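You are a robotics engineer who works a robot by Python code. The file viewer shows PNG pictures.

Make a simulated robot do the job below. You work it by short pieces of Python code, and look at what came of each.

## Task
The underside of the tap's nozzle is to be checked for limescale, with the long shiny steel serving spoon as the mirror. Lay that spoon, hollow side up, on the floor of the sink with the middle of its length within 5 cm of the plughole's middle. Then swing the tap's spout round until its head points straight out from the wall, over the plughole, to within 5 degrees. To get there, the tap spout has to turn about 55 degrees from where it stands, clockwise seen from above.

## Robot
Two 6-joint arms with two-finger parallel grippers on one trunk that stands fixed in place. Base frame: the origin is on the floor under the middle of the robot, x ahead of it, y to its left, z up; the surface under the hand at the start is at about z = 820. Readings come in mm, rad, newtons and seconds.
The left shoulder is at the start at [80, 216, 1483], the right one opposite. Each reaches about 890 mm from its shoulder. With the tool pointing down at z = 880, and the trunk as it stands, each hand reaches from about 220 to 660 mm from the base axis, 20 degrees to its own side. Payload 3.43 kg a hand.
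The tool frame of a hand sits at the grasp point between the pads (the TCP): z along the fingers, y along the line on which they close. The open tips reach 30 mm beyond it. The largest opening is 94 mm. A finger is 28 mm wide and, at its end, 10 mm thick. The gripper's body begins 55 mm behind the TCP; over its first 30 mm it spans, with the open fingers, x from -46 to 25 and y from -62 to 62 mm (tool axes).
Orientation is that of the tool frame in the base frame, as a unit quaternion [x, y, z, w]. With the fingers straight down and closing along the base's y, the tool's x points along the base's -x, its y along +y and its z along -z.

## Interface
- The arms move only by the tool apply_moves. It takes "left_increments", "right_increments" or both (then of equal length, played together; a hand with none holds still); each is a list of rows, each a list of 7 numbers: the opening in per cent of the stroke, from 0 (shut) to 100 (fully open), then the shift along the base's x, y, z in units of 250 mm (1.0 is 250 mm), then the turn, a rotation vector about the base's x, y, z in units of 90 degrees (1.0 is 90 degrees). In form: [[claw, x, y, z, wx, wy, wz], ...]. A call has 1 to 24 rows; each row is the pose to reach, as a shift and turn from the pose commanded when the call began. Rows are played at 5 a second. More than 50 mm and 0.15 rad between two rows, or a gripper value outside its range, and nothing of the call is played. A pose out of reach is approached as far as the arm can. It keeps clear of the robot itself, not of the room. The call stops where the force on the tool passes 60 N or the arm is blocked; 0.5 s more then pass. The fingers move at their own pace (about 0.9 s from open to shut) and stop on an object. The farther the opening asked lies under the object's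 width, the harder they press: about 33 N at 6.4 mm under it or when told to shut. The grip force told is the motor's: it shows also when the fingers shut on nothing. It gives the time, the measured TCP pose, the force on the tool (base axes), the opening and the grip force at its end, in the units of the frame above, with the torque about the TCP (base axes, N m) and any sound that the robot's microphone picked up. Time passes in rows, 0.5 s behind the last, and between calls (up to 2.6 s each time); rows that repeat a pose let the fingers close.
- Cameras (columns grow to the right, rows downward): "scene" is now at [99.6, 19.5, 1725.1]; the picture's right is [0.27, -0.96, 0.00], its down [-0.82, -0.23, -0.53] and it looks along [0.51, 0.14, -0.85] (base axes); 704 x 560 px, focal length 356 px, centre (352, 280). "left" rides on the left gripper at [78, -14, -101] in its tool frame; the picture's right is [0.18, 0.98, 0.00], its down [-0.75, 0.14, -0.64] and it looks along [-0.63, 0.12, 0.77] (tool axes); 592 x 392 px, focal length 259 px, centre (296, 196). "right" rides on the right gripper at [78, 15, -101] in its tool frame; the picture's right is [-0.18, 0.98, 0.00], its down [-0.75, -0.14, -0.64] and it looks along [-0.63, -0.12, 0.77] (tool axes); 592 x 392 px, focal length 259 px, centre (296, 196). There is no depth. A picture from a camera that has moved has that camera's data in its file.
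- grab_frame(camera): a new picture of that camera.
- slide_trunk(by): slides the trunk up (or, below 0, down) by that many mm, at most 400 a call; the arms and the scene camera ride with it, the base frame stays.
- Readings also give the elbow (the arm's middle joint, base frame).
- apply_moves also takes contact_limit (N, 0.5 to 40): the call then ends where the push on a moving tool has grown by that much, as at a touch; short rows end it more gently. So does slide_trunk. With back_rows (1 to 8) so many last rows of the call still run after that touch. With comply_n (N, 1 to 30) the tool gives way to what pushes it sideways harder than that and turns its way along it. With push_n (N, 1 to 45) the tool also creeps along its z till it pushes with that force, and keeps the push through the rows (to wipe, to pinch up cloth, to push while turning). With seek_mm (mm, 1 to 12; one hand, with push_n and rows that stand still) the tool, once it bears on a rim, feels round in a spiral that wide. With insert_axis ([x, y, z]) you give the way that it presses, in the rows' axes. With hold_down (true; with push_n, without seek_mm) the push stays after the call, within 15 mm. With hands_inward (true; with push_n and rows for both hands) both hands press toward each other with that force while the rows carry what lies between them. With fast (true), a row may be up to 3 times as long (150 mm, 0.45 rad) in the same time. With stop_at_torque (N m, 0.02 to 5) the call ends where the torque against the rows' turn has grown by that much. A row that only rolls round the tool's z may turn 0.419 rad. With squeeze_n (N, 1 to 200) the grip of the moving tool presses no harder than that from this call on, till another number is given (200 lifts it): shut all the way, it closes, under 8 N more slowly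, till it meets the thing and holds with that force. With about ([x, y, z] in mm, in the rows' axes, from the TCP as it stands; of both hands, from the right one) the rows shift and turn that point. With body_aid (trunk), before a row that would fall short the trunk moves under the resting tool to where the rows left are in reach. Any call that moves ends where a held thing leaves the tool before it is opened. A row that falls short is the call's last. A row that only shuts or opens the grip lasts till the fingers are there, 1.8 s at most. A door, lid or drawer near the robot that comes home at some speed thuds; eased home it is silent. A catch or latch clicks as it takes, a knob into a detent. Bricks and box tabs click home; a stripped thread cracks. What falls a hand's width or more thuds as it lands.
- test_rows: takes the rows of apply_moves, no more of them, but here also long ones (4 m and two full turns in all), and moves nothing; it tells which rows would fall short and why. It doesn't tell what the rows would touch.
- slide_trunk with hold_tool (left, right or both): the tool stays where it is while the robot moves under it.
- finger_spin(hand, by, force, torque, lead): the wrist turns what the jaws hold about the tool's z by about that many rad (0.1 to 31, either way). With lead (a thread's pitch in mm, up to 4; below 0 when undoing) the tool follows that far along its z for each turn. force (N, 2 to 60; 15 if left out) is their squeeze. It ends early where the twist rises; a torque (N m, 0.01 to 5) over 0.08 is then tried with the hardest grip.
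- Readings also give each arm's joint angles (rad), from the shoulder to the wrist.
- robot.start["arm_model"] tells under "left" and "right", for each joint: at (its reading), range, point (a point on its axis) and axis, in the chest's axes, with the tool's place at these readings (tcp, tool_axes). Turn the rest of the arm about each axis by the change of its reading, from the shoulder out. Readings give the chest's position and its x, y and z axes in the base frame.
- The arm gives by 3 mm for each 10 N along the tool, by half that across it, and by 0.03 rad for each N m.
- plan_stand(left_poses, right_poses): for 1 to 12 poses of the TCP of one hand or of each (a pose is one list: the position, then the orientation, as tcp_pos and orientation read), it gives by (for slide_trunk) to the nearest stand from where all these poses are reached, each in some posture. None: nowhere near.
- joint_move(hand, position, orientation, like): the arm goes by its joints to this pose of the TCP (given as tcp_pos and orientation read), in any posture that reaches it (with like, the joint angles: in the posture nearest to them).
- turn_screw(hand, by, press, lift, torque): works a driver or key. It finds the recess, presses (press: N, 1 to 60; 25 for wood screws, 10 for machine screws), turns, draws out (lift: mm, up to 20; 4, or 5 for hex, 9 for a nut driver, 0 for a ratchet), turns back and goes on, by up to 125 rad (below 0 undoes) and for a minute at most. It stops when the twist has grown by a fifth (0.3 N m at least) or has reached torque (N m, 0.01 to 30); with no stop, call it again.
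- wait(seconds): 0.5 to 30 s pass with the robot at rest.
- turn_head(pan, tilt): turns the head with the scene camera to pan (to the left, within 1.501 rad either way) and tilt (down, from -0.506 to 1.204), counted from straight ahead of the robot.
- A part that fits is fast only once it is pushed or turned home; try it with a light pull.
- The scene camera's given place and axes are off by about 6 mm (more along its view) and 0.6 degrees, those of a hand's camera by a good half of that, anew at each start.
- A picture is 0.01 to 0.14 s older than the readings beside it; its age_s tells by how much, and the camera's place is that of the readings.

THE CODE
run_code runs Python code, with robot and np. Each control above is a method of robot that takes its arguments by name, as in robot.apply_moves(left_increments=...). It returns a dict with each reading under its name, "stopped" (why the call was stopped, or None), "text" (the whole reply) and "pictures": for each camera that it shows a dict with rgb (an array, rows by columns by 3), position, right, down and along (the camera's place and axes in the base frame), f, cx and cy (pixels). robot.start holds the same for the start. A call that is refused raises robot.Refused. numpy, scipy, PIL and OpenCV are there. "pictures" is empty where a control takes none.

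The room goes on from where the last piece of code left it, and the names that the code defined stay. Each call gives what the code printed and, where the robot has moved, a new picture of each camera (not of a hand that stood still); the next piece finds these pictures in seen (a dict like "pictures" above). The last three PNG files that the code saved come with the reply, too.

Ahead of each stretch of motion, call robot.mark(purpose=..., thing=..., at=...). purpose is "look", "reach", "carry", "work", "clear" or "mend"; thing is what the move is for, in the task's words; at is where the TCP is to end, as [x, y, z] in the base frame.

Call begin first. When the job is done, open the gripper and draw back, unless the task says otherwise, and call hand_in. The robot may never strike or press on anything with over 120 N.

Request:
begin()

```text
The code runs in /workdir/runs/start0.
time: 0.0
left_tcp_pos: [681.8, 216.3, 1172.0]
left_orientation: [-0.001, 1.0, 0.0, 0.0]
left_contact_force: [0.0, -0.6, -0.2]
left_ft_torque: [0.0, -0.01, 0.02]
left_opening: 94.2
left_grip_force: 0.1
left_joint angles: [0.0, 0.86, 0.0, 1.15, 0.0, -2.011, 0.002]
left_elbow: [379.7, 215.6, 1274.5]
right_tcp_pos: [638.1, 15.3, 1165.4]
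right_orientation: [-0.001, 1.0, -0.001, -0.001]
right_contact_force: [0.6, -0.8, -0.5]
right_ft_torque: [0.05, -0.03, 0.01]
right_opening: 94.1
right_grip_force: 0.0
right_joint angles: [-0.393, 0.859, 0.0, 1.134, 0.0, -1.993, 0.393]
right_elbow: [356.1, -102.3, 1273.4]
trunk travel left (down, up): [-814.0, 26.0]
chest position: [0.1, 0.2, 1482.4]
chest axes: [[1.0, 0.0004, -0.0003], [-0.0004, 1.0, -0.0001], [0.0003, 0.0001, 1.0]]
head pan, tilt: [0.274, 1.018]
at 0 s; pictures: scene, right, left
```

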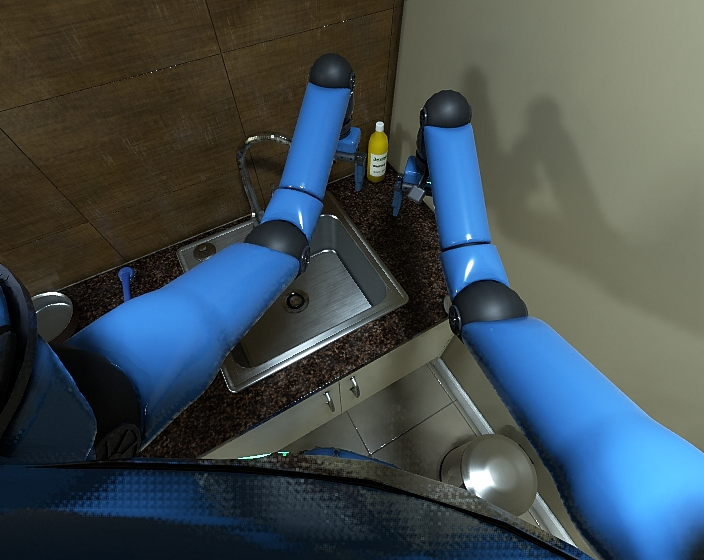

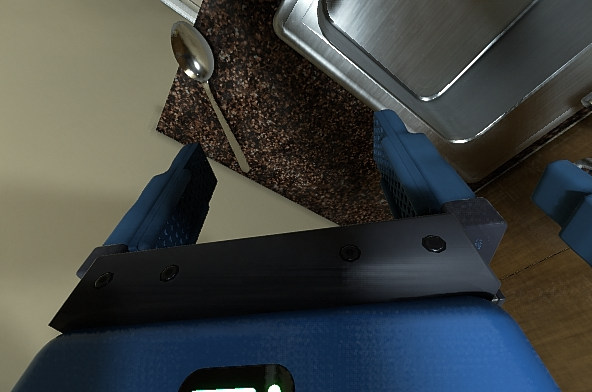

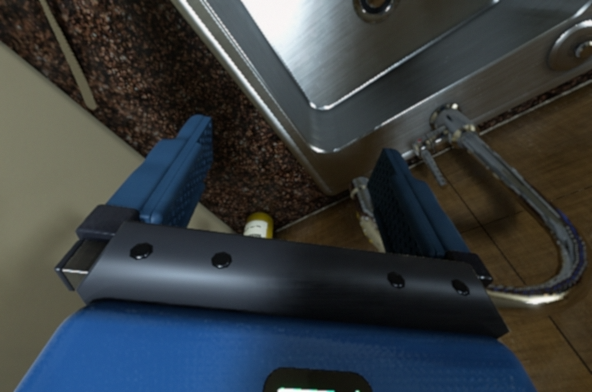

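```python
from PIL import Image
import numpy as np
print(robot.start.keys())
P=robot.start['pictures']
for k,v in P.items():
    print(k,{a:b for a,b in v.items() if a!='rgb'})
    im=Image.fromarray(v['rgb']); im.save(f's0_{k}.png')
print(robot.start['arm_model'])
def crop(pic,box,s,name):
    im=Image.fromarray(pic['rgb']).crop(box); im=im.resize((im.width*s,im.height*s),Image.BICUBIC); im.save(name)
crop(P['scene'],(0,100,460,420),3,'a.png')
crop(P['right'],(0,0,592,300),2,'b.png')
crop(P['left'],(0,0,592,330),2,'c.png')
```

```text
dict_keys(['stopped', 'text', 'time', 'left_tcp_pos', 'left_orientation', 'left_contact_force', 'left_ft_torque', 'left_opening', 'left_grip_force', 'left_joint angles', 'left_elbow', 'right_tcp_pos', 'right_orientation', 'right_contact_force', 'right_ft_torque', 'right_opening', 'right_grip_force', 'right_joint angles', 'right_elbow', 'trunk travel left (down, up)', 'chest position', 'chest axes', 'head pan, tilt', 'pictures', 'arm_model'])
scene {'position': array([  99.6,   19.5, 1725.1]), 'right': array([ 0.271 , -0.9626,  0.    ]), 'down': array([-0.8189, -0.2305, -0.5257]), 'along': array([ 0.506 ,  0.1425, -0.8507]), 'f': 355.5, 'cx': 352.0, 'cy': 280.0, 'age_s': 0.037}
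right {'position': array([ 561.3,   30.3, 1266.2]), 'right': array([0.1835, 0.983 , 0.0012]), 'down': array([ 0.7538, -0.1416,  0.6417]), 'along': array([ 0.6309, -0.1168, -0.767 ]), 'f': 258.7, 'cx': 296.0, 'cy': 196.0, 'age_s': 0.045}
left {'position': array([ 604.9,  202.4, 1272.1]), 'right': array([-1.853e-01,  9.827e-01, -7.000e-04]), 'down': array([0.7535, 0.1425, 0.6417]), 'along': array([ 0.6308,  0.1184, -0.7669]), 'f': 258.7, 'cx': 296.0, 'cy': 196.0, 'age_s': 0.029}
{'left': {'at': [0.0, 0.86045, 0.0, 1.14947, 0.00035, -2.00975, 0.00087], 'range': [[-1.8675, 1.8675], [-1.15192, 2.16421], [0.0, 0.0], [0.03491, 2.56563], [-2.86234, 2.86234], [-2.00713, 2.00713], [-3.00197, 3.00197]], 'point': [[79.5, 215.5, 102.1], [79.5, 215.5, 0.2], [161.9, 215.6, -70.6], [378.5, 215.6, -208.0], [486.2, 215.6, -198.2], [681.6, 215.6, -106.3], [681.6, 215.5, -176.3]], 'axis': [[-0.0003, -0.0001, 1.0], [0.0, -1.0, -0.0001], [0.0, 0.0, 0.0], [0.0, -1.0, -0.0001], [-0.905, 0.0, -0.4254], [-0.0001, -1.0, 0.0002], [-0.0004, 0.0002, 1.0]], 'slides': [False, False, False, False, False, False, False], 'tcp': [681.7, 215.5, -311.3], 'tool_axes': [[-1.0, -0.0008, -0.0004], [-0.0008, 1.0, -0.0002], [0.0004, -0.0002, -1.0]]}, 'right': {'at': [-0.39287, 0.85923, 0.0, 1.13464, -0.00017, -1.99369, 0.39235], 'range': [[-1.8675, 1.8675], [-1.15192, 2.16421], [0.0, 0.0], [0.03491, 2.56563], [-2.86234, 2.86234], [-2.00713, 2.00713], [-3.00197, 3.00197]], 'point': [[79.5, -215.7, 102.1], [79.5, -215.7, 0.2], [155.6, -184.2, -70.8], [355.4, -101.4, -208.4], [455.1, -60.1, -200.4], [637.0, 15.3, -111.7], [637.0, 15.3, -181.7]], 'axis': [[0.0003, 0.0001, -1.0], [0.3829, -0.9238, 0.0001], [0.0, 0.0, 0.0], [0.3829, -0.9238, 0.0001], [0.8423, 0.3491, 0.4107], [0.3828, -0.9238, 0.0002], [0.0004, 0.0, -1.0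]], 'slides': [False, False, False, False, False, False, False], 'tcp': [637.0, 15.3, -316.7], 'tool_axes': [[-1.0, -0.0005, -0.0004], [-0.0005, 1.0, 0.0], [0.0004, 0.0, -1.0]]}}
at 0 s; pictures: a.png, b.png, c.png
```

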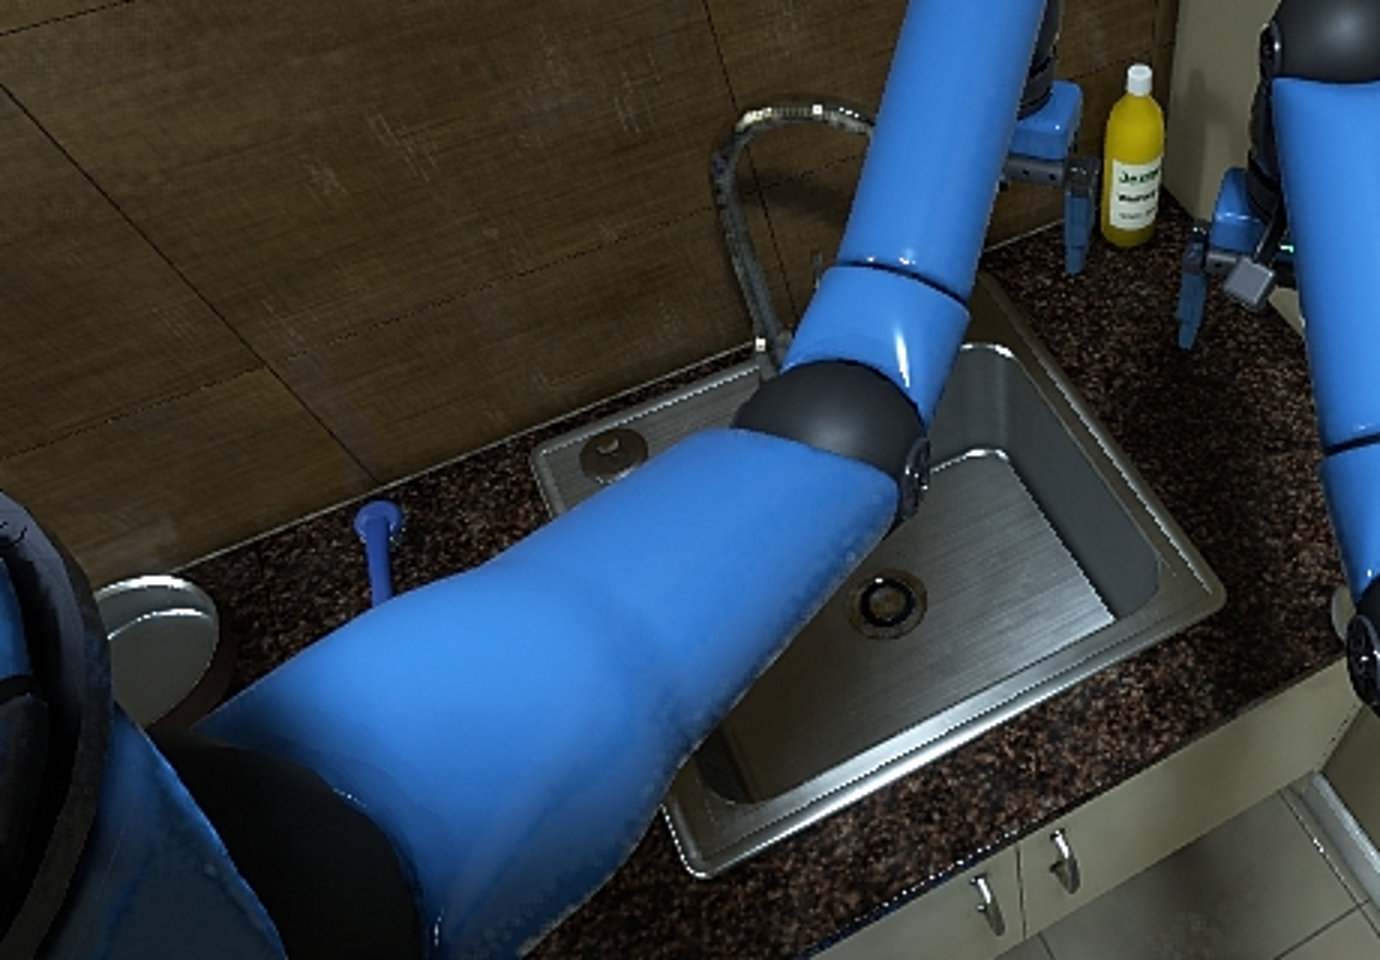

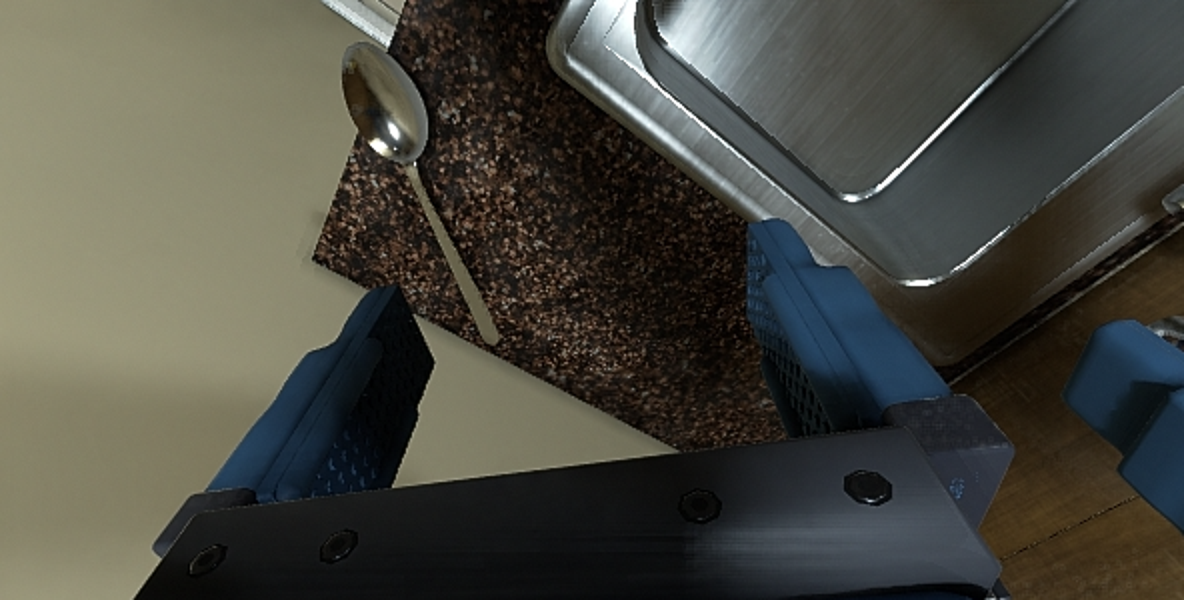

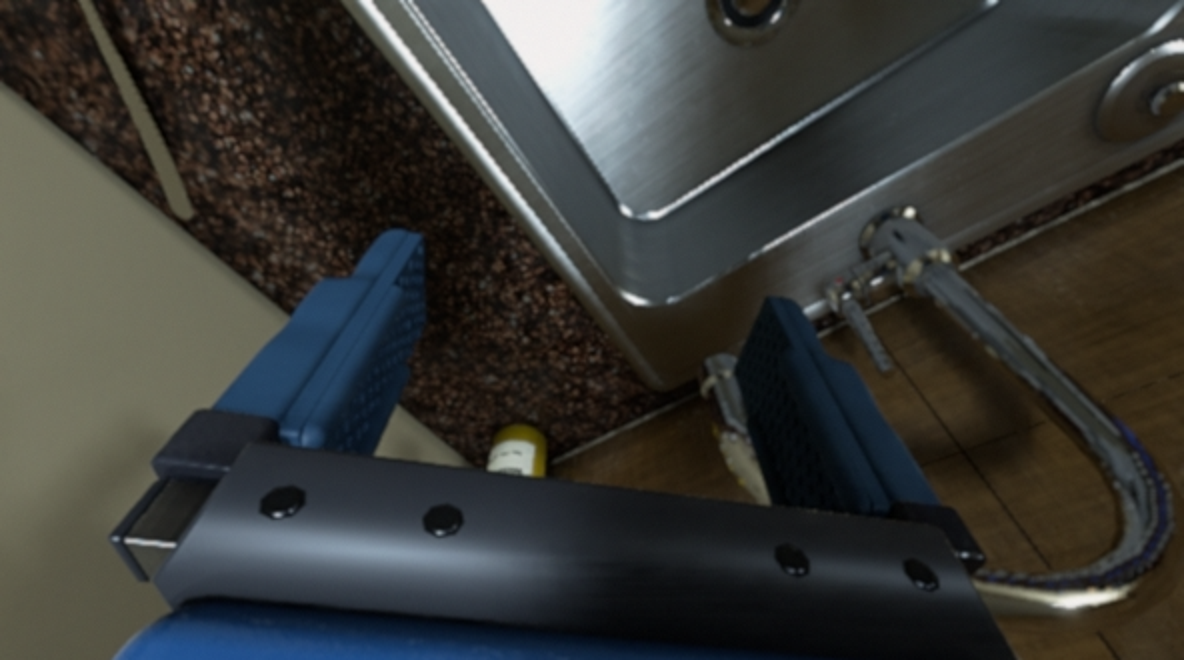

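```python
def ray(p,uv):
    d=p['along']+p['right']*(uv[0]-p['cx'])/p['f']+p['down']*(uv[1]-p['cy'])/p['f']
    return p['position'],d/np.linalg.norm(d)
def onz(p,uv,z):
    o,d=ray(p,uv); return o+d*(z-o[2])/d[2]
def tri(*obs):
    A=np.zeros((3,3));b=np.zeros(3);rs=[]
    for p,uv in obs:
        o,d=ray(p,uv);M=np.eye(3)-np.outer(d,d);A+=M;b+=M@o;rs.append((o,M))
    x=np.linalg.solve(A,b)
    return x.round(1),[round(float(np.linalg.norm(M@(x-o))),1) for o,M in rs]
def proj(p,X):
    d=np.array(X,float)-p['position'];z=d@p['along']
    return np.array([p['cx']+p['f']*(d@p['right'])/z,p['cy']+p['f']*(d@p['down'])/z])
S,R,L=P['scene'],P['right'],P['left']
np.set_printoptions(precision=3,suppress=True)
print('handle end',tri((R,(246.5,172)),(L,(94,109))))
print('plug',tri((S,(295.5,301)),(L,(375,0))))
print('floor corner',tri((S,(331,251)),(L,(321,108)),(R,(426,100))))
print('rim corner',tri((S,(330,215.5)),(L,(322,151)),(R,(459,142))))
print('bottle',tri((S,(375.5,178)),(L,(259,218))))
print('plug2 knob',tri((S,(204,251)),(L,(582,46))))
for n,p,uv in [('counter corner',R,(156,130)),('wall line',R,(338,225)),('front edge',R,(202,0)),('bowl',R,(192,52)),('bowl tip',R,(180,21)),('neck',R,(205,82)),('end',R,(246.5,172)),('end L',L,(94,109)),('corner back',L,(276,231)),('back wall L',L,(590,84)),('tapbase',L,(447,117)),('sink c FR',S,(409,300)),('sink c FL',S,(233,393)),('sink c BL',S,(177,250)),('front S',S,(270,418)),('front S',S,(447,320)),('back S',S,(70,286)),('back S',S,(354,175))]:
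    print(n,onz(p,uv,820).round(0))
```

```text
handle end (array([ 857.8, -134.4,  798.2]), [1.0, 1.0])
plug (array([606.1, 360.4, 648.1]), [3.3, 3.3])
floor corner (array([837. , 305.1, 644.6]), [8.0, 5.3, 8.2])
rim corner (array([861.1, 305.4, 812.8]), [9.8, 4.5, 6.1])
bottle (array([1012.4,  195.7,  876.6]), [5.0, 5.0])
plug2 knob (array([601.7, 632.3, 839.5]), [3.0, 3.0])
counter corner [ 724. -263.  820.]
wall line [1040.   48.  820.]
front edge [ 559. -100.  820.]
bowl [ 616. -142.  820.]
bowl tip [ 576. -141.  820.]
neck [ 661. -140.  820.]
end [ 845. -127.  820.]
end L [ 845. -118.  820.]
corner back [1102.  243.  820.]
back wall L [646. 710. 820.]
tapbase [742. 507. 820.]
sink c FR [617.  -6. 820.]
sink c FL [237. 368. 820.]
sink c BL [595. 733. 820.]
front S [207. 256. 820.]
front S [ 583. -120.  820.]
back S [391. 969. 820.]
back S [1075.  287.  820.]
at 0 s; pictures: none, as the robot has not moved
```

```python
crop(R,(140,0,290,190),6,'a.png')
crop(L,(330,70,592,330),4,'b.png')
crop(S,(220,110,420,330),5,'c.png')
```

```text
at 0 s; pictures: a.png, b.png, c.png
```

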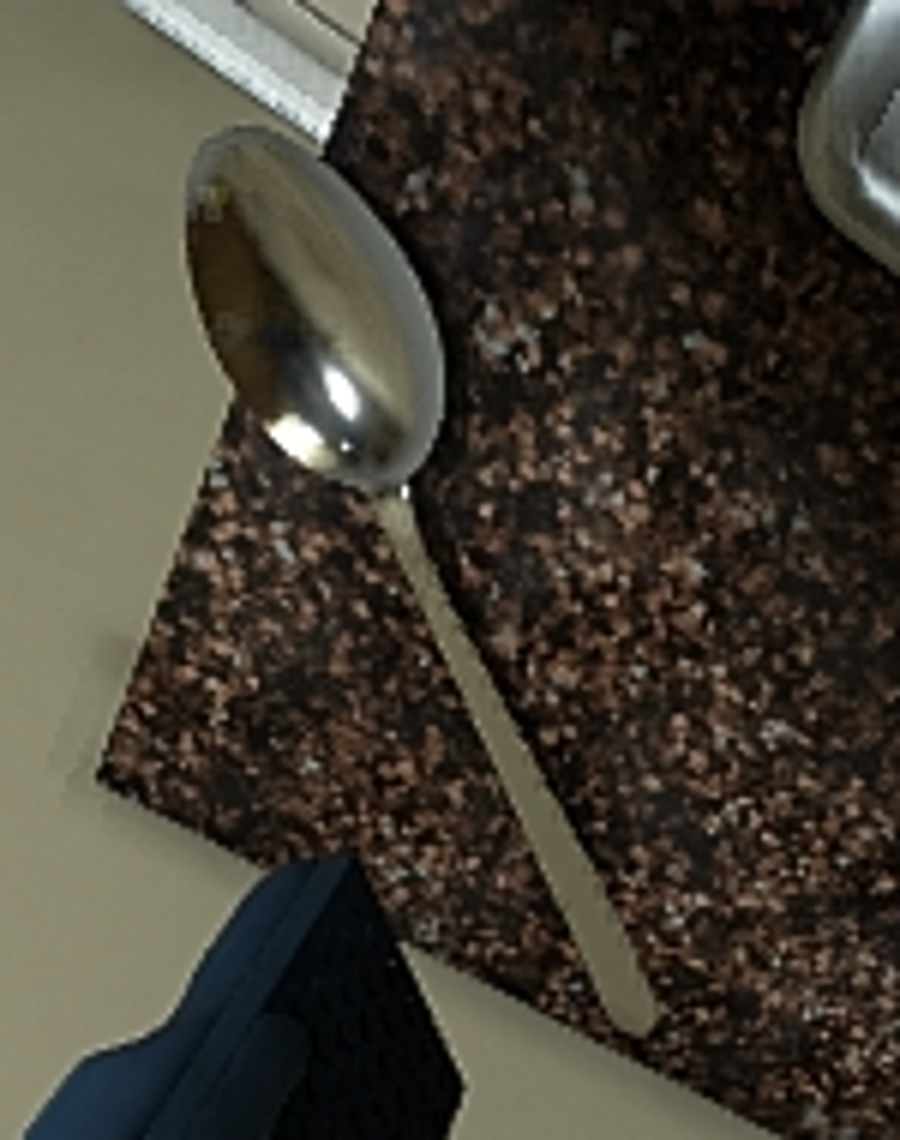

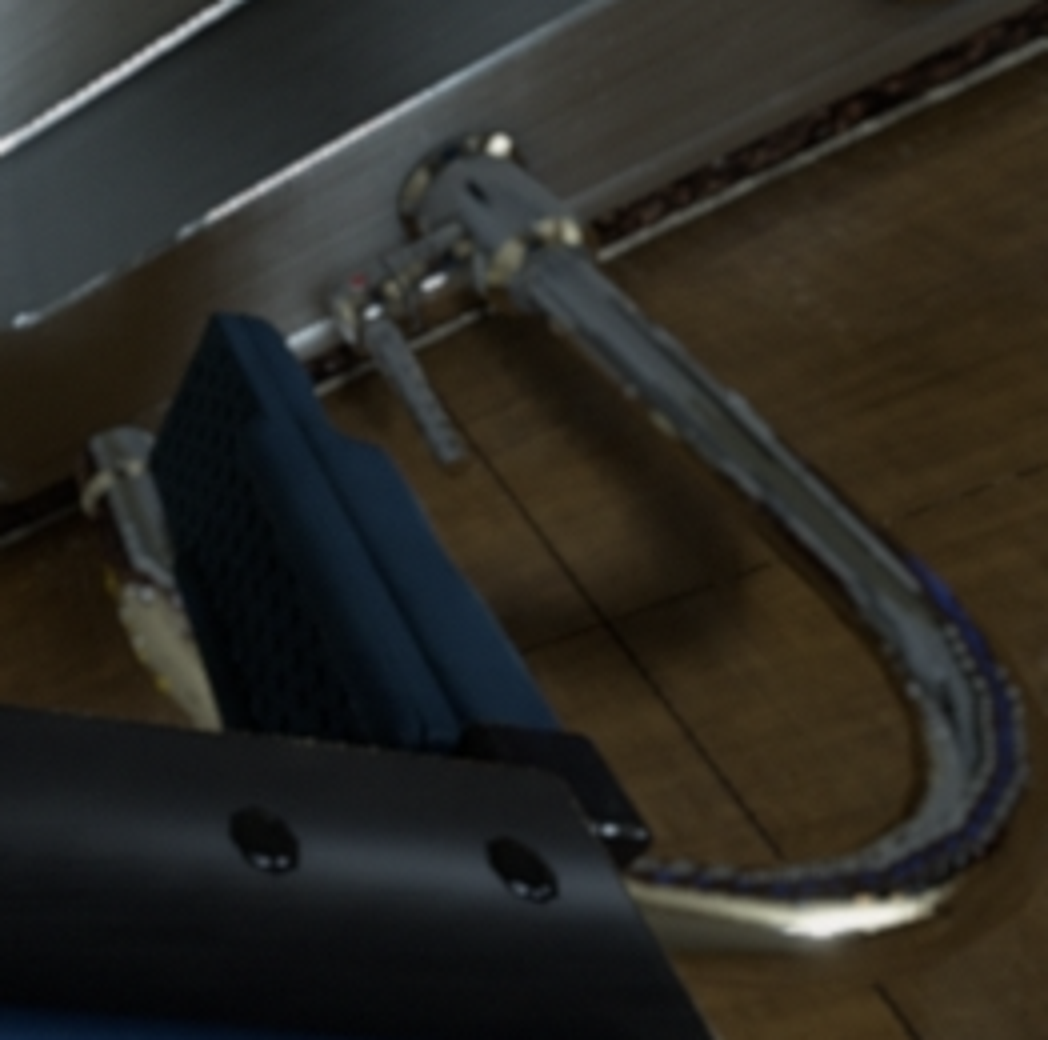

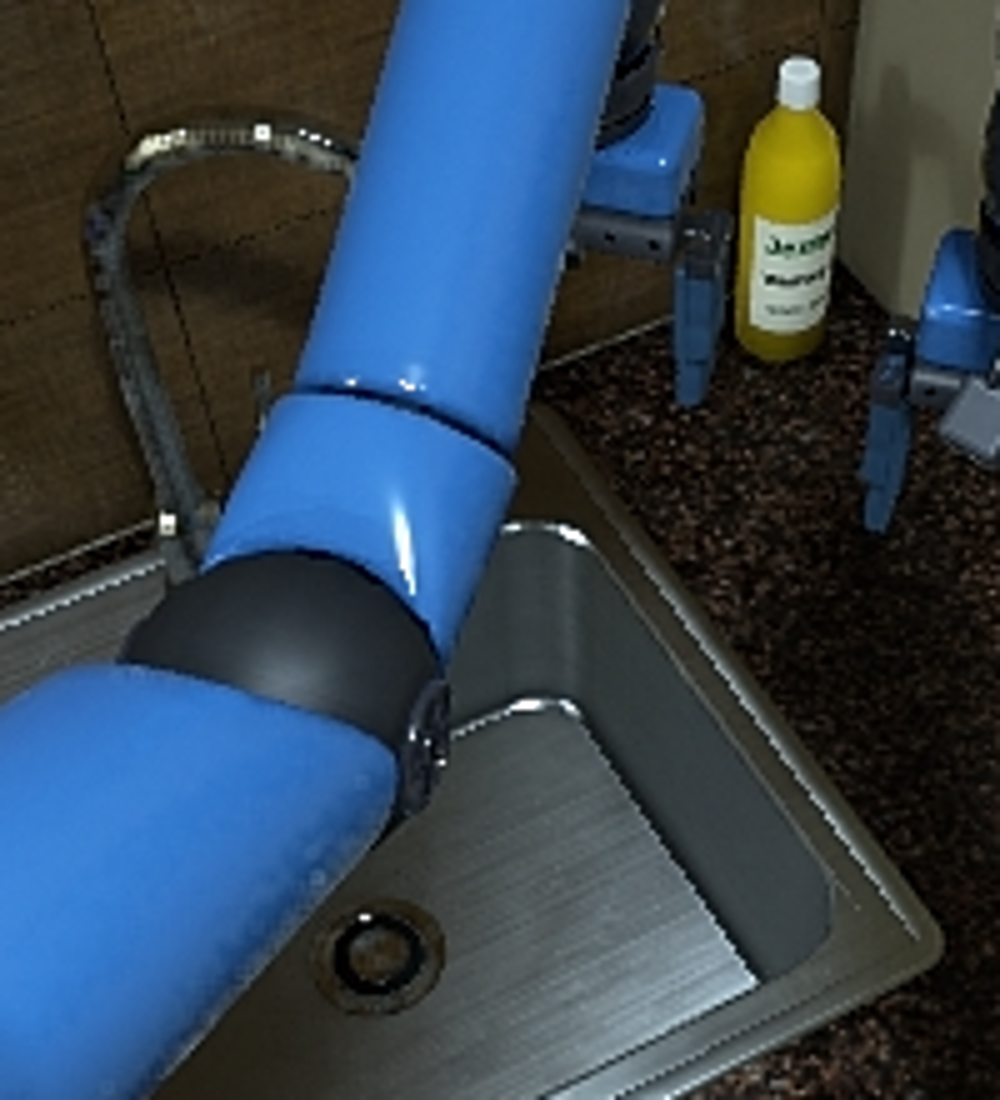

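```python
from scipy.optimize import least_squares
from scipy.spatial.transform import Rotation as Rot
from PIL import ImageDraw
def tapcurve(q,n=200):
    bx,by,ang,r,zc,zn=q
    d=np.array([np.cos(ang),np.sin(ang),0]);B=np.array([bx,by,0]);Z=np.array([0,0,1.])
    pts=[B+Z*z for z in np.linspace(820,zc,n)]
    pts+=[B+d*r*(1-np.cos(t))+Z*(zc+r*np.sin(t)) for t in np.linspace(0,np.pi,n)]
    pts+=[B+d*2*r+Z*z for z in np.linspace(zc,zn,n)]
    return np.array(pts)
def projN(p,X):
    d=X-p['position'];z=d@p['along']
    return np.c_[p['cx']+p['f']*(d@p['right'])/z,p['cy']+p['f']*(d@p['down'])/z]
Sp=[(220+a/5,110+b/5) for a,b in [(185,520),(150,410),(120,310),(108,240),(120,190),(160,152),(220,137),(280,140),(340,160)]]
Lp=[(330+a/4,70+b/4) for a,b in [(530,250),(620,340),(760,465),(900,610),(965,710),(965,800),(900,875),(800,900),(680,895),(175,650),(140,540),(120,445)]]
def res(q):
    C=tapcurve(q);o=[]
    for p,pts in((S,Sp),(L,Lp)):
        U=projN(p,C)
        for a in pts:o.append(np.min(np.linalg.norm(U-a,axis=1)))
    o+=list(proj(L,C[-1])-Lp[-1]); o+=list(proj(L,C[0])-np.array([330+465/4,70+195/4]))
    return o
f=least_squares(res,[742,507,np.radians(280),100,1080,1020],x_scale=[10,10,.1,10,10,10],diff_step=1e-3);print(f.x,np.degrees(f.x[2]),np.round(f.fun,1))
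tapq=f.x
AM=robot.start['arm_model']
def fk(side,q,chest_z):
    m=AM[side];T=np.eye(4);pts=[]
    for i in range(7):
        p=np.array(m['point'][i]);a=np.array(m['axis'][i])
        pts.append((T@np.r_[p,1])[:3]+[0,0,chest_z])
        if np.linalg.norm(a)<.5: continue
        Rm=Rot.from_rotvec(a/np.linalg.norm(a)*(q[i]-m['at'][i])).as_matrix()
        A=np.eye(4);A[:3,:3]=Rm;A[:3,3]=p-Rm@p;T=T@A
    tcp=(T@np.r_[m['tcp'],1])[:3]+[0,0,chest_z]
    return tcp,T[:3,:3]@np.array(m['tool_axes']).T,np.array(pts)
def ik(side,pos,Rm,cz,q0=None):
    m=AM[side];idx=[0,1,3,4,5,6];rg=np.array(m['range'])[idx]
    q0=np.array(m['at'] if q0 is None else q0)[idx];q0=np.clip(q0,rg[:,0]+1e-3,rg[:,1]-1e-3)
    def full(x):
        q=np.zeros(7);q[idx]=x;return q
    def r(x):
        t,Rr,_=fk(side,full(x),cz)
        return np.r_[t-pos,200*Rot.from_matrix(Rr@Rm.T).as_rotvec()]
    f=least_squares(r,q0,bounds=(rg[:,0],rg[:,1]))
    return full(f.x),np.linalg.norm(f.fun)
R0=np.diag([-1.,1,-1])
def ori(yaw,tilt): # tilt: fingers lean outward along the yawed x
    return Rot.from_euler('z',yaw,degrees=True).as_matrix()@Rot.from_euler('y',-tilt,degrees=True).as_matrix()@R0
for tilt in(10,15,20,25):
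  for cz in(1120,1180,1240):
    q,e=ik('left',np.array([685,-139,855.]),ori(3,tilt),cz);print('pick',tilt,cz,round(e,1),q,fk('left',q,cz)[2][3].round(0))
for yaw in(0,-20,-45,45):
  for cz in(1180,1240,1300):
    q,e=ik('left',np.array([585,360,682.]),ori(yaw,20),cz);pts=fk('left',q,cz)[2];print('place',yaw,cz,round(e,1),q,pts[3].round(0),pts[5].round(0))
```

```text
[ 746.447  509.142    4.936   96.779 1066.271 1000.11 ] 282.8105206259869 [ 0.2  0.6  1.2  0.3  2.3  3.6  3.2  2.7  1.9  1.1  0.3  0.8  1.3  0.5
  0.5  0.8  1.3  3.4  2.6  0.7  1.5 -1.4  0.5  0.7  0.7]
pick 10 1120 0.0 [-0.559  1.224  0.     0.541 -0.1   -1.621  0.599] [ 379.   28. 1032.]
pick 10 1180 0.0 [-0.559  1.247  0.     0.304 -0.101 -1.408  0.62 ] [ 381.   27. 1100.]
pick 10 1240 9.3 [-0.559  1.199  0.     0.218 -0.104 -1.243  0.634] [ 377.   30. 1143.]
pick 15 1120 0.0 [-0.574  1.126  0.     0.735 -0.152 -1.646  0.599] [368.  29. 998.]
pick 15 1180 0.0 [-0.574  1.089  0.     0.622 -0.152 -1.498  0.621] [ 364.   32. 1045.]
pick 15 1240 0.0 [-0.574  1.192  0.     0.218 -0.163 -1.2    0.67 ] [ 374.   25. 1140.]
pick 20 1120 0.0 [-0.59   1.053  0.     0.868 -0.206 -1.637  0.599] [357.  30. 973.]
pick 20 1180 0.0 [-0.59   1.006  0.     0.775 -0.207 -1.499  0.628] [ 350.   34. 1017.]
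pick 20 1240 0.0 [-0.59   1.005  0.     0.588 -0.213 -1.315  0.667] [ 350.   34. 1077.]
pick 25 1120 0.0 [-0.605  0.992  0.     0.973 -0.261 -1.61   0.6  ] [346.  31. 953.]
pick 25 1180 0.0 [-0.605  0.94   0.     0.887 -0.262 -1.476  0.636] [338.  37. 996.]
pick 25 1240 0.0 [-0.605  0.924  0.     0.73  -0.27  -1.309  0.682] [ 336.   38. 1051.]
place 0 1180 0.0 [ 0.32   0.294  0.     1.488  0.109 -1.45  -0.315] [213. 260. 844.] [515. 360. 875.]
place 0 1240 0.0 [ 0.32   0.293  0.     1.301  0.113 -1.264 -0.337] [213. 260. 904.] [515. 360. 875.]
place 0 1300 0.0 [ 0.32   0.333  0.     1.051  0.124 -1.055 -0.364] [225. 264. 970.] [515. 360. 875.]
place -20 1180 0.0 [ 0.366  0.328  0.     1.438  0.227 -1.5   -0.701] [221. 270. 849.] [519. 384. 875.]
place -20 1240 0.0 [ 0.366  0.331  0.     1.246  0.234 -1.316 -0.745] [222. 270. 910.] [519. 384. 875.]
place -20 1300 0.0 [ 0.366  0.377  0.     0.984  0.254 -1.106 -0.8  ] [236. 276. 977.] [519. 384. 875.]
place -45 1180 0.0 [ 0.403  0.402  0.     1.326  0.323 -1.592 -1.159] [241. 285. 861.] [535. 410. 875.]
place -45 1240 0.0 [ 0.403  0.413  0.     1.121  0.327 -1.408 -1.221] [245. 286. 923.] [535. 410. 875.]
place -45 1300 0.0 [ 0.403  0.477  0.     0.822  0.349 -1.186 -1.302] [263. 294. 995.] [535. 410. 875.]
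place 45 1180 0.0 [ 0.205  0.314  0.     1.459 -0.189 -1.479  0.569] [224. 246. 847.] [535. 310. 875.]
place 45 1240 0.0 [ 0.205  0.315  0.     1.269 -0.196 -1.294  0.606] [224. 246. 907.] [535. 310. 875.]
place 45 1300 0.0 [ 0.205  0.358  0.     1.013 -0.214 -1.085  0.653] [238. 249. 974.] [535. 310. 875.]
at 0 s; pictures: none, as the robot has not moved
```

```python
from scipy.spatial.transform import Slerp
last=robot.start
def pose(side,r=None):
    r=r or last
    return np.array(r[side+'_tcp_pos'],float),Rot.from_quat(r[side+'_orientation']).as_matrix()
def ease(n):
    t=np.arange(1,n+1)/n
    return 0.35*t+0.65*(3*t**2-2*t**3)
def mkrows(side,poses,claws):
    p0,Ra=pose(side)
    return [[float(c)]+list((p-p0)/250)+list(Rot.from_matrix(Rm@Ra.T).as_rotvec()/(np.pi/2)) for (p,Rm),c in zip(poses,claws)]
def line(side,p1,R1,n):
    p0,Ra=pose(side);rv=Rot.from_matrix(R1@Ra.T).as_rotvec()
    return [(p0+(np.array(p1)-p0)*s,Rot.from_rotvec(rv*s).as_matrix()@Ra) for s in ease(n)]
def uv(p): return np.array([(p[0]+p[1])/2**.5,(p[0]-p[1])/2**.5,p[2]])
n=14
pl=line('left',[672,-139,1160],ori(3,15),n); pr=line('right',[400,-385,1200],ori(10,20),n)
ql=qr=None
for a,b in zip(pl,pr):
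    ql,e1=ik('left',*a,1482.4,ql);qr,e2=ik('right',*b,1482.4,qr)
    A=fk('left',ql,1482.4)[2];B=fk('right',qr,1482.4)[2]
    sa=np.vstack([np.linspace(A[1],A[3],10),np.linspace(A[3],A[5],10),np.linspace(A[5],a[0],10)]);sb=np.vstack([np.linspace(B[1],B[3],10),np.linspace(B[3],B[5],10),np.linspace(B[5],b[0],10)])
    print(round(e1,1),round(e2,1),A[3].round(0),B[3].round(0),qr,np.linalg.norm(sa[:,None]-sb[None],axis=2).min().round(0))
rl=mkrows('left',pl,np.linspace(100,45,n));rr=mkrows('right',pr,[100]*n)
print(robot.test_rows(left_increments=rl,right_increments=rr)['text'])
```

```text
0.3 5.1 [ 377.  210. 1273.] [ 349. -109. 1262.] [-0.377  0.818  0.     1.211 -0.005 -2.007  0.367] 203.0
0.0 16.5 [ 375.  201. 1270.] [ 335. -121. 1241.] [-0.353  0.743  0.     1.339 -0.01  -2.007  0.332] 209.0
0.0 27.5 [ 372.  189. 1267.] [ 315. -138. 1216.] [-0.32   0.646  0.     1.506 -0.016 -2.007  0.284] 217.0
0.0 36.6 [ 369.  176. 1265.] [ 290. -156. 1191.] [-0.276  0.542  0.     1.681 -0.019 -2.007  0.224] 229.0
0.0 43.1 [ 366.  161. 1265.] [ 263. -175. 1171.] [-0.22   0.44   0.     1.847 -0.017 -2.007  0.154] 242.0
0.0 47.1 [ 363.  145. 1265.] [ 235. -192. 1154.] [-0.15   0.346  0.     1.995 -0.006 -2.007  0.074] 257.0
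0.0 49.2 [ 361.  128. 1268.] [ 209. -207. 1142.] [-0.065  0.262  0.     2.124  0.014 -2.007 -0.014] 272.0
0.0 49.7 [ 358.  111. 1273.] [ 185. -219. 1134.] [ 0.035  0.191  0.     2.23   0.046 -2.007 -0.108] 286.0
0.0 49.3 [ 356.   95. 1279.] [ 164. -228. 1128.] [ 0.148  0.134  0.     2.313  0.089 -2.007 -0.206] 301.0
0.0 48.8 [ 355.   79. 1288.] [ 147. -234. 1125.] [ 0.267  0.092  0.     2.373  0.14  -2.007 -0.304] 315.0
0.0 48.4 [ 354.   64. 1297.] [ 136. -238. 1123.] [ 0.385  0.065  0.     2.411  0.195 -2.007 -0.396] 327.0
0.0 48.4 [ 354.   51. 1308.] [ 128. -242. 1122.] [ 0.492  0.05   0.     2.433  0.248 -2.007 -0.476] 338.0
0.0 48.6 [ 354.   41. 1318.] [ 124. -244. 1122.] [ 0.578  0.044  0.     2.442  0.292 -2.007 -0.54 ] 346.0
0.0 48.9 [ 354.   34. 1326.] [ 122. -247. 1122.] [ 0.636  0.042  0.     2.444  0.323 -2.007 -0.582] 351.0
left hand would fall short: row 6, 7, 8, 9, 10, 11, 12, 13, 14 (row 6: the arm would meet the other arm; short by 8.0 mm and 0.0 rad; the last pose is in reach with the trunk moved by -150.0 mm; with body_aid the robot looks for a place from which the rows are in reach)
right hand would fall short: row 1, 2, 3, 4, 5, 6, 7, 8, 9, 10, 11, 12, 13, 14 (row 1: joint 5 at its end (1 is at the shoulder); short by 8.0 mm and 0.0 rad; no clear posture reaches the last pose from here; it does with the tool turned by [-0.489, -0.087, -0.175] rad about the base axes; with body_aid the robot looks for a place from which the rows are in reach)
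at 0 s; pictures: scene
```

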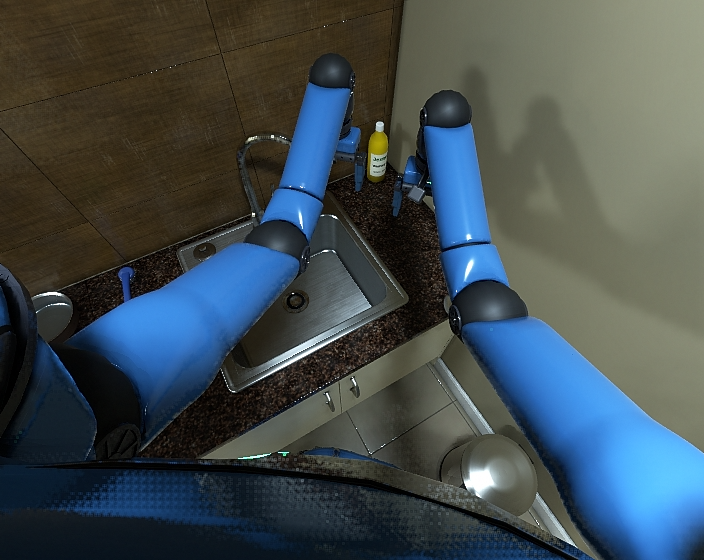

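```python
def chain(side,q,cz):
    t,Rm,A=fk(side,q,cz)
    return np.vstack([np.linspace(A[1],A[3],10),np.linspace(A[3],A[5],10),np.linspace(A[5],t,10)])
qr0=np.array(last['right_joint angles'])
for tgt,yw,tl in [([440,-350,1150],0,40),([440,-350,1120],0,35),([430,-370,1150],10,45)]:
    q,e=ik('right',np.array(tgt,float),ori(yw,tl),1482.4);print(tgt,round(e,1),q,fk('right',q,1482.4)[2][[3,5]].round(0))
qr1,e=ik('right',np.array([440,-350,1130.]),ori(0,40),1482.4)
n=14
t0,Rr0,_=fk('right',qr0,1482.4);p0,Rm0=pose('right')
pr=[]
for s in ease(n):
    t,Rm,A=fk('right',qr0+(qr1-qr0)*s,1482.4);pr.append((t+(p0-t0),Rm))
ql=None
for a,b,s in zip(pl,pr,ease(n)):
    ql,e1=ik('left',*a,1482.4,ql)
    sa=chain('left',ql,1482.4);sb=chain('right',qr0+(qr1-qr0)*s,1482.4)
    print(b[0].round(0),uv(b[0]).round(0),np.linalg.norm(sa[:,None]-sb[None],axis=2).min().round(0))
rl=mkrows('left',pl,np.linspace(100,45,n));rr=mkrows('right',pr,[100]*n)
print(robot.test_rows(left_increments=rl,right_increments=rr)['text'])
print(np.abs(np.linalg.norm(np.diff(np.array(rr)[:,1:4],axis=0),axis=1)*250).max())
for z in(300,450,600):print(onz(S,(503,470),z))
```

```text
[440, -350, 1150] 0.0 [ 0.531 -0.082  0.     2.4    0.333 -1.685 -0.383] [[  86. -219. 1118.]
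 [ 308. -350. 1307.]]
[440, -350, 1120] 0.0 [ 0.505 -0.084  0.     2.33   0.283 -1.691 -0.39 ] [[  85. -219. 1118.]
 [ 322. -350. 1288.]]
[430, -370, 1150] 0.0 [ 0.713 -0.08   0.     2.352  0.584 -1.686 -0.639] [[  86. -221. 1118.]
 [ 287. -395. 1295.]]
[ 641.   -2. 1158.] [ 452.  455. 1158.] 210.0
[ 644.  -28. 1148.] [ 436.  475. 1148.] 218.0
[ 645.  -60. 1136.] [ 413.  498. 1136.] 228.0
[ 641.  -98. 1124.] [ 384.  523. 1124.] 240.0
[ 633. -139. 1113.] [ 350.  546. 1113.] 253.0
[ 619. -180. 1105.] [ 311.  565. 1105.] 266.0
[ 600. -219. 1099.] [ 269.  579. 1099.] 277.0
[ 576. -254. 1097.] [ 228.  587. 1097.] 286.0
[ 549. -284. 1099.] [ 188.  589. 1099.] 293.0
[ 521. -307. 1103.] [ 151.  586. 1103.] 299.0
[ 495. -325. 1110.] [ 120.  580. 1110.] 304.0
[ 472. -338. 1117.] [  95.  572. 1117.] 309.0
[ 454. -346. 1125.] [  76.  565. 1125.] 311.0
[ 441. -350. 1130.] [  64.  559. 1130.] 313.0
every row is in reach
44.18329987715513
[ 330.605 -471.072  300.   ]
[ 306.291 -419.436  450.   ]
[ 281.976 -367.801  600.   ]
at 0 s; pictures: scene
```

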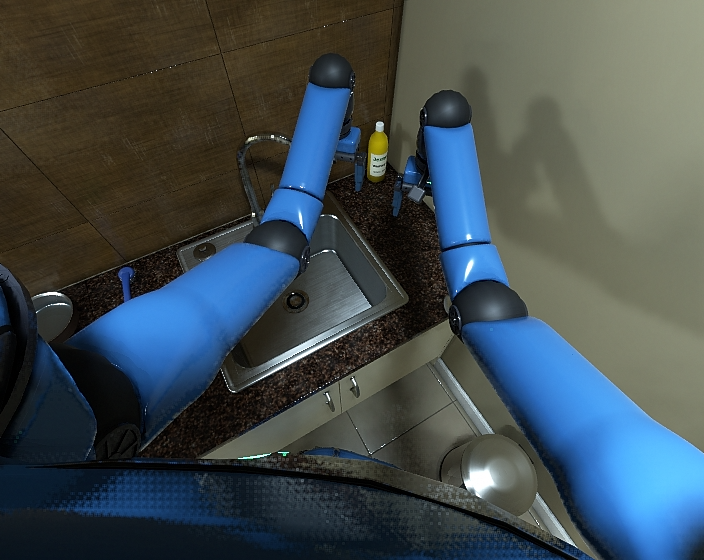

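```python
qr1,e=ik('right',np.array([440,-310,1170.]),ori(22,46),1482.4);print(e,qr1)
pr=[]
for s in ease(n):
    t,Rm,A=fk('right',qr0+(qr1-qr0)*s,1482.4);pr.append((t+(p0-t0),Rm))
print('max v',max(uv(b[0])[1] for b in pr))
rl=mkrows('left',pl,np.linspace(100,45,n));rr=mkrows('right',pr,[100]*n)
t=robot.test_rows(left_increments=rl,right_increments=rr)['text'];print(t)
if t.startswith('every row is in reach') and e<1:
    robot.mark(purpose='reach',thing='steel serving spoon',at=[672,-139,1160])
    last=robot.apply_moves(left_increments=rl,right_increments=rr);print(last['text'])
```

```text
1.7272676274819577e-13 [ 0.589 -0.061  0.     2.399  0.65  -1.763 -0.651]
max v 570.265094505296
every row is in reach
time: 3.3
left_tcp_pos: [671.7, -142.1, 1157.8]
left_orientation: [-0.024, 0.991, 0.006, 0.128]
left_contact_force: [-0.5, -0.7, 0.4]
left_ft_torque: [0.02, 0.01, 0.0]
left_opening: 42.2
left_grip_force: 0.1
left_joint angles: [-0.588, 1.031, 0.0, 0.744, -0.155, -1.569, 0.623]
left_elbow: [356.9, 31.6, 1327.3]
right_tcp_pos: [443.0, -308.4, 1169.7]
right_orientation: [-0.175, 0.903, 0.077, 0.384]
right_contact_force: [-0.5, 0.4, -0.3]
right_ft_torque: [-0.01, 0.02, 0.0]
right_opening: 94.1
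right_grip_force: 0.1
right_joint angles: [0.583, -0.058, 0.0, 2.396, 0.653, -1.761, -0.644]
right_elbow: [96.7, -222.6, 1118.2]
left joints allow a turn about the tool's z of: [3.491, -2.269]
right joints allow a turn about the tool's z of: [3.491, -2.269]
trunk travel left (down, up): [-814.0, 26.0]
chest position: [-0.4, -0.3, 1482.4]
chest axes: [[1.0, 0.0001, 0.0], [-0.0001, 1.0, 0.0003], [0.0, -0.0003, 1.0]]
head pan, tilt: [0.274, 1.018]
at 3 s; pictures: scene, right, left
```

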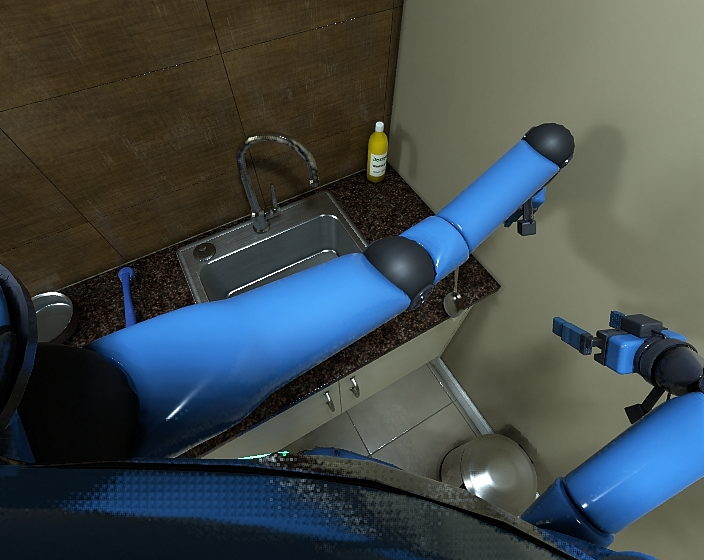

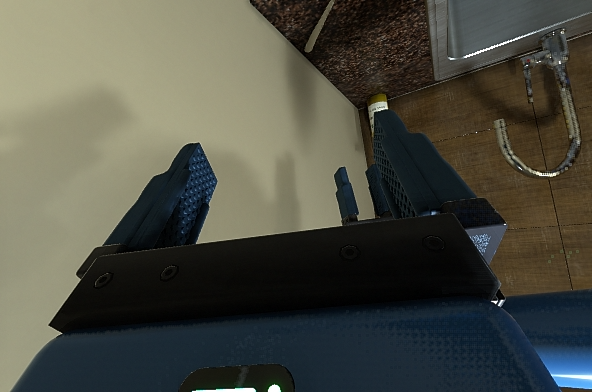

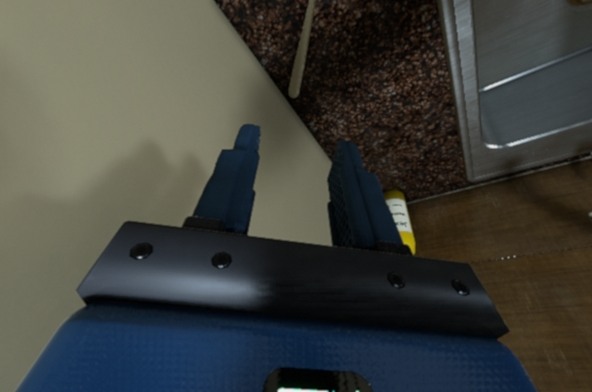

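```python
S1,R1,L1=seen['scene'],seen['right'],seen['left']
crop(S1,(410,240,510,340),9,'a.png')
crop(R1,(240,0,592,200),4,'b.png')
crop(S1,(220,115,350,245),8,'c.png')
```

```text
at 3 s; pictures: a.png, b.png, c.png
```

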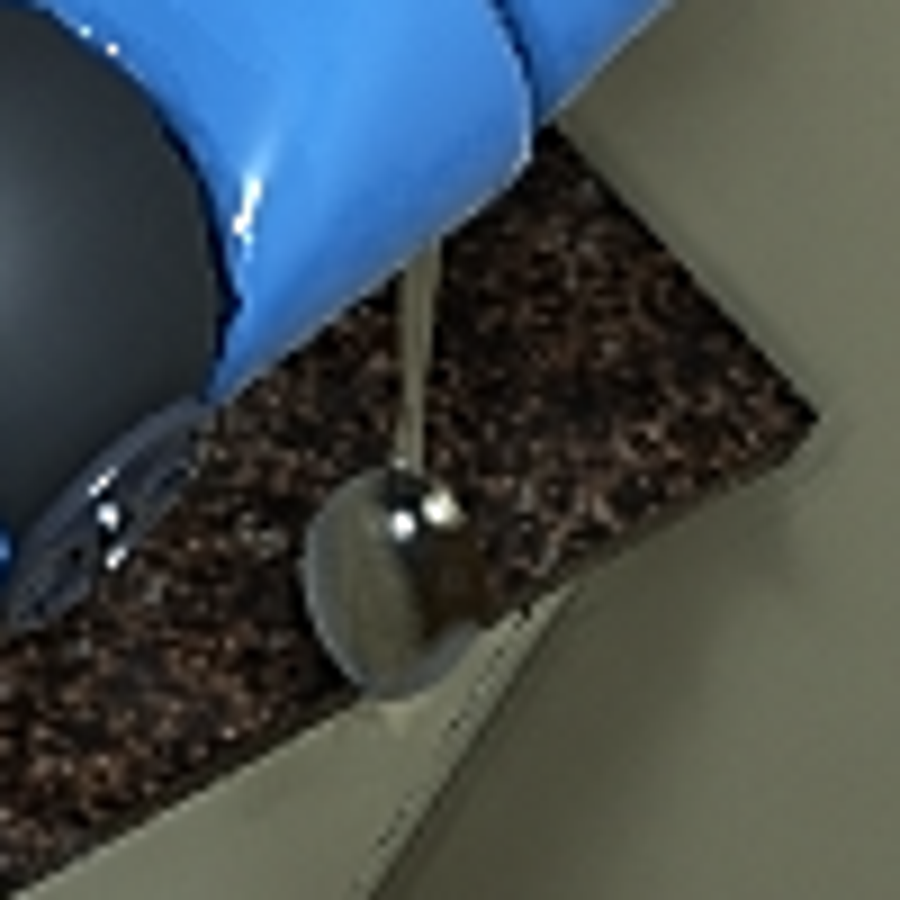

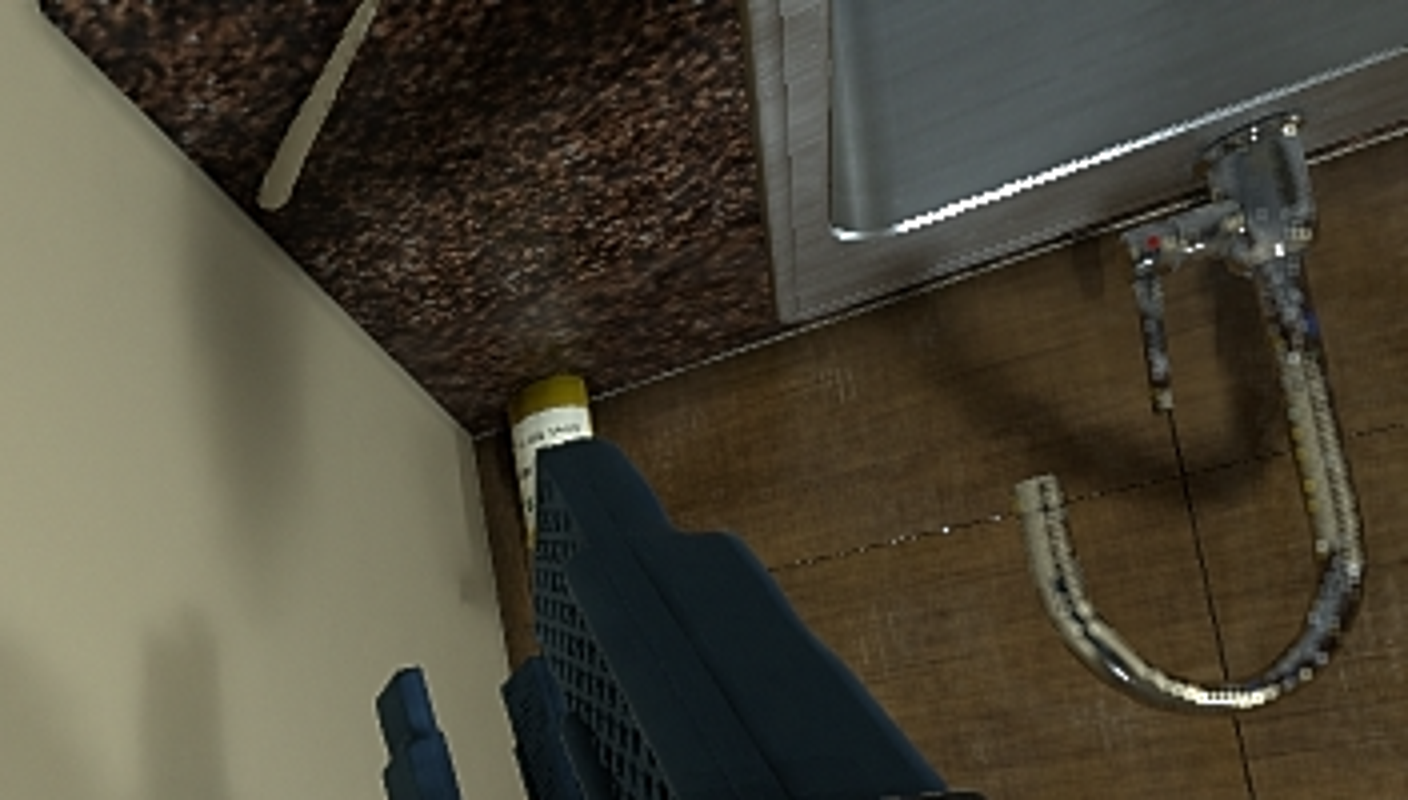

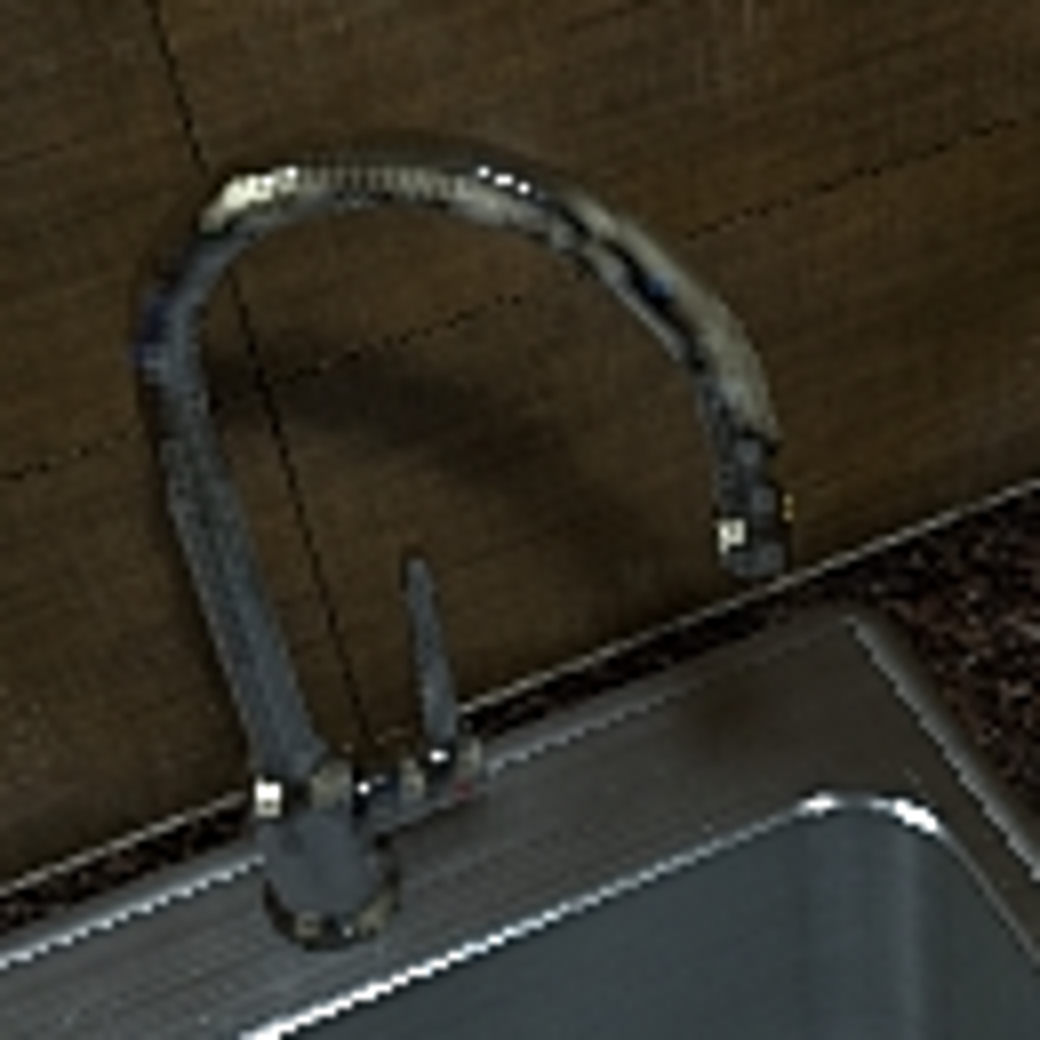

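```python
s1=lambda a,b:(410+a/9,240+b/9); r1=lambda a,b:(240+a/4,b/4); s2=lambda a,b:(220+a/8,115+b/8); r0=lambda a,b:(140+a/6,b/6)
print('end',tri((R,r0(640,1033)),(L,(94,109)),(R1,r1(270,208)),(L1,(293,97.5))))
print('neck',tri((R,r0(392,490)),(S1,s1(408,468))))
print('tip',tri((R,r0(228,130)),(S1,s1(388,702))))
print('counter corner',tri((R,r0(97,776)),(S1,s1(820,412))))
print('back corner',tri((R1,r1(475,437)),(S1,(389.5,164))))
print('nozzle',tri((R1,r1(1036,480)),(S1,s2(757,555)),(L,(330+120/4,70+445/4))))
print('base',tri((R1,r1(1252,148)),(S1,s2(332,905)),(L,(330+465/4,70+195/4))))
print('lever top',tri((R1,r1(1163,408)),(S1,s2(416,562)),(L,(330+455/4,70+462/4))))
print('sink corner',tri((R1,r1(782,322)),(S1,s2(860,606)),(L,(330,195)),(L1,(470,181))))
print('red',tri((R1,r1(1153,243)),(S1,s2(463,792)),(L,(330+358/4,70+282/4))))
```

```text
end (array([ 847. , -123.3,  818.2]), [4.2, 3.0, 1.3, 2.4])
neck (array([ 651.5, -123.8,  863.3]), [1.3, 1.3])
tip (array([ 574.7, -130.6,  855.3]), [0.0, 0.0])
counter corner (array([ 716.8, -249.6,  844.9]), [3.9, 3.9])
back corner (array([1160.6,  173.8,  824.7]), [1.9, 1.9])
nozzle (array([ 779.5,  315.5, 1024.6]), [1.5, 7.6, 6.9])
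base (array([746.3, 506.8, 824.1]), [1.4, 2.5, 2.6])
lever top (array([795.4, 460. , 973.8]), [0.5, 4.7, 4.4])
sink corner (array([965.6, 350.9, 818.2]), [3.8, 7.0, 4.2, 4.5])
red (array([777.4, 452.9, 870.9]), [1.0, 4.7, 4.1])
at 3 s; pictures: none, as the robot has not moved
```

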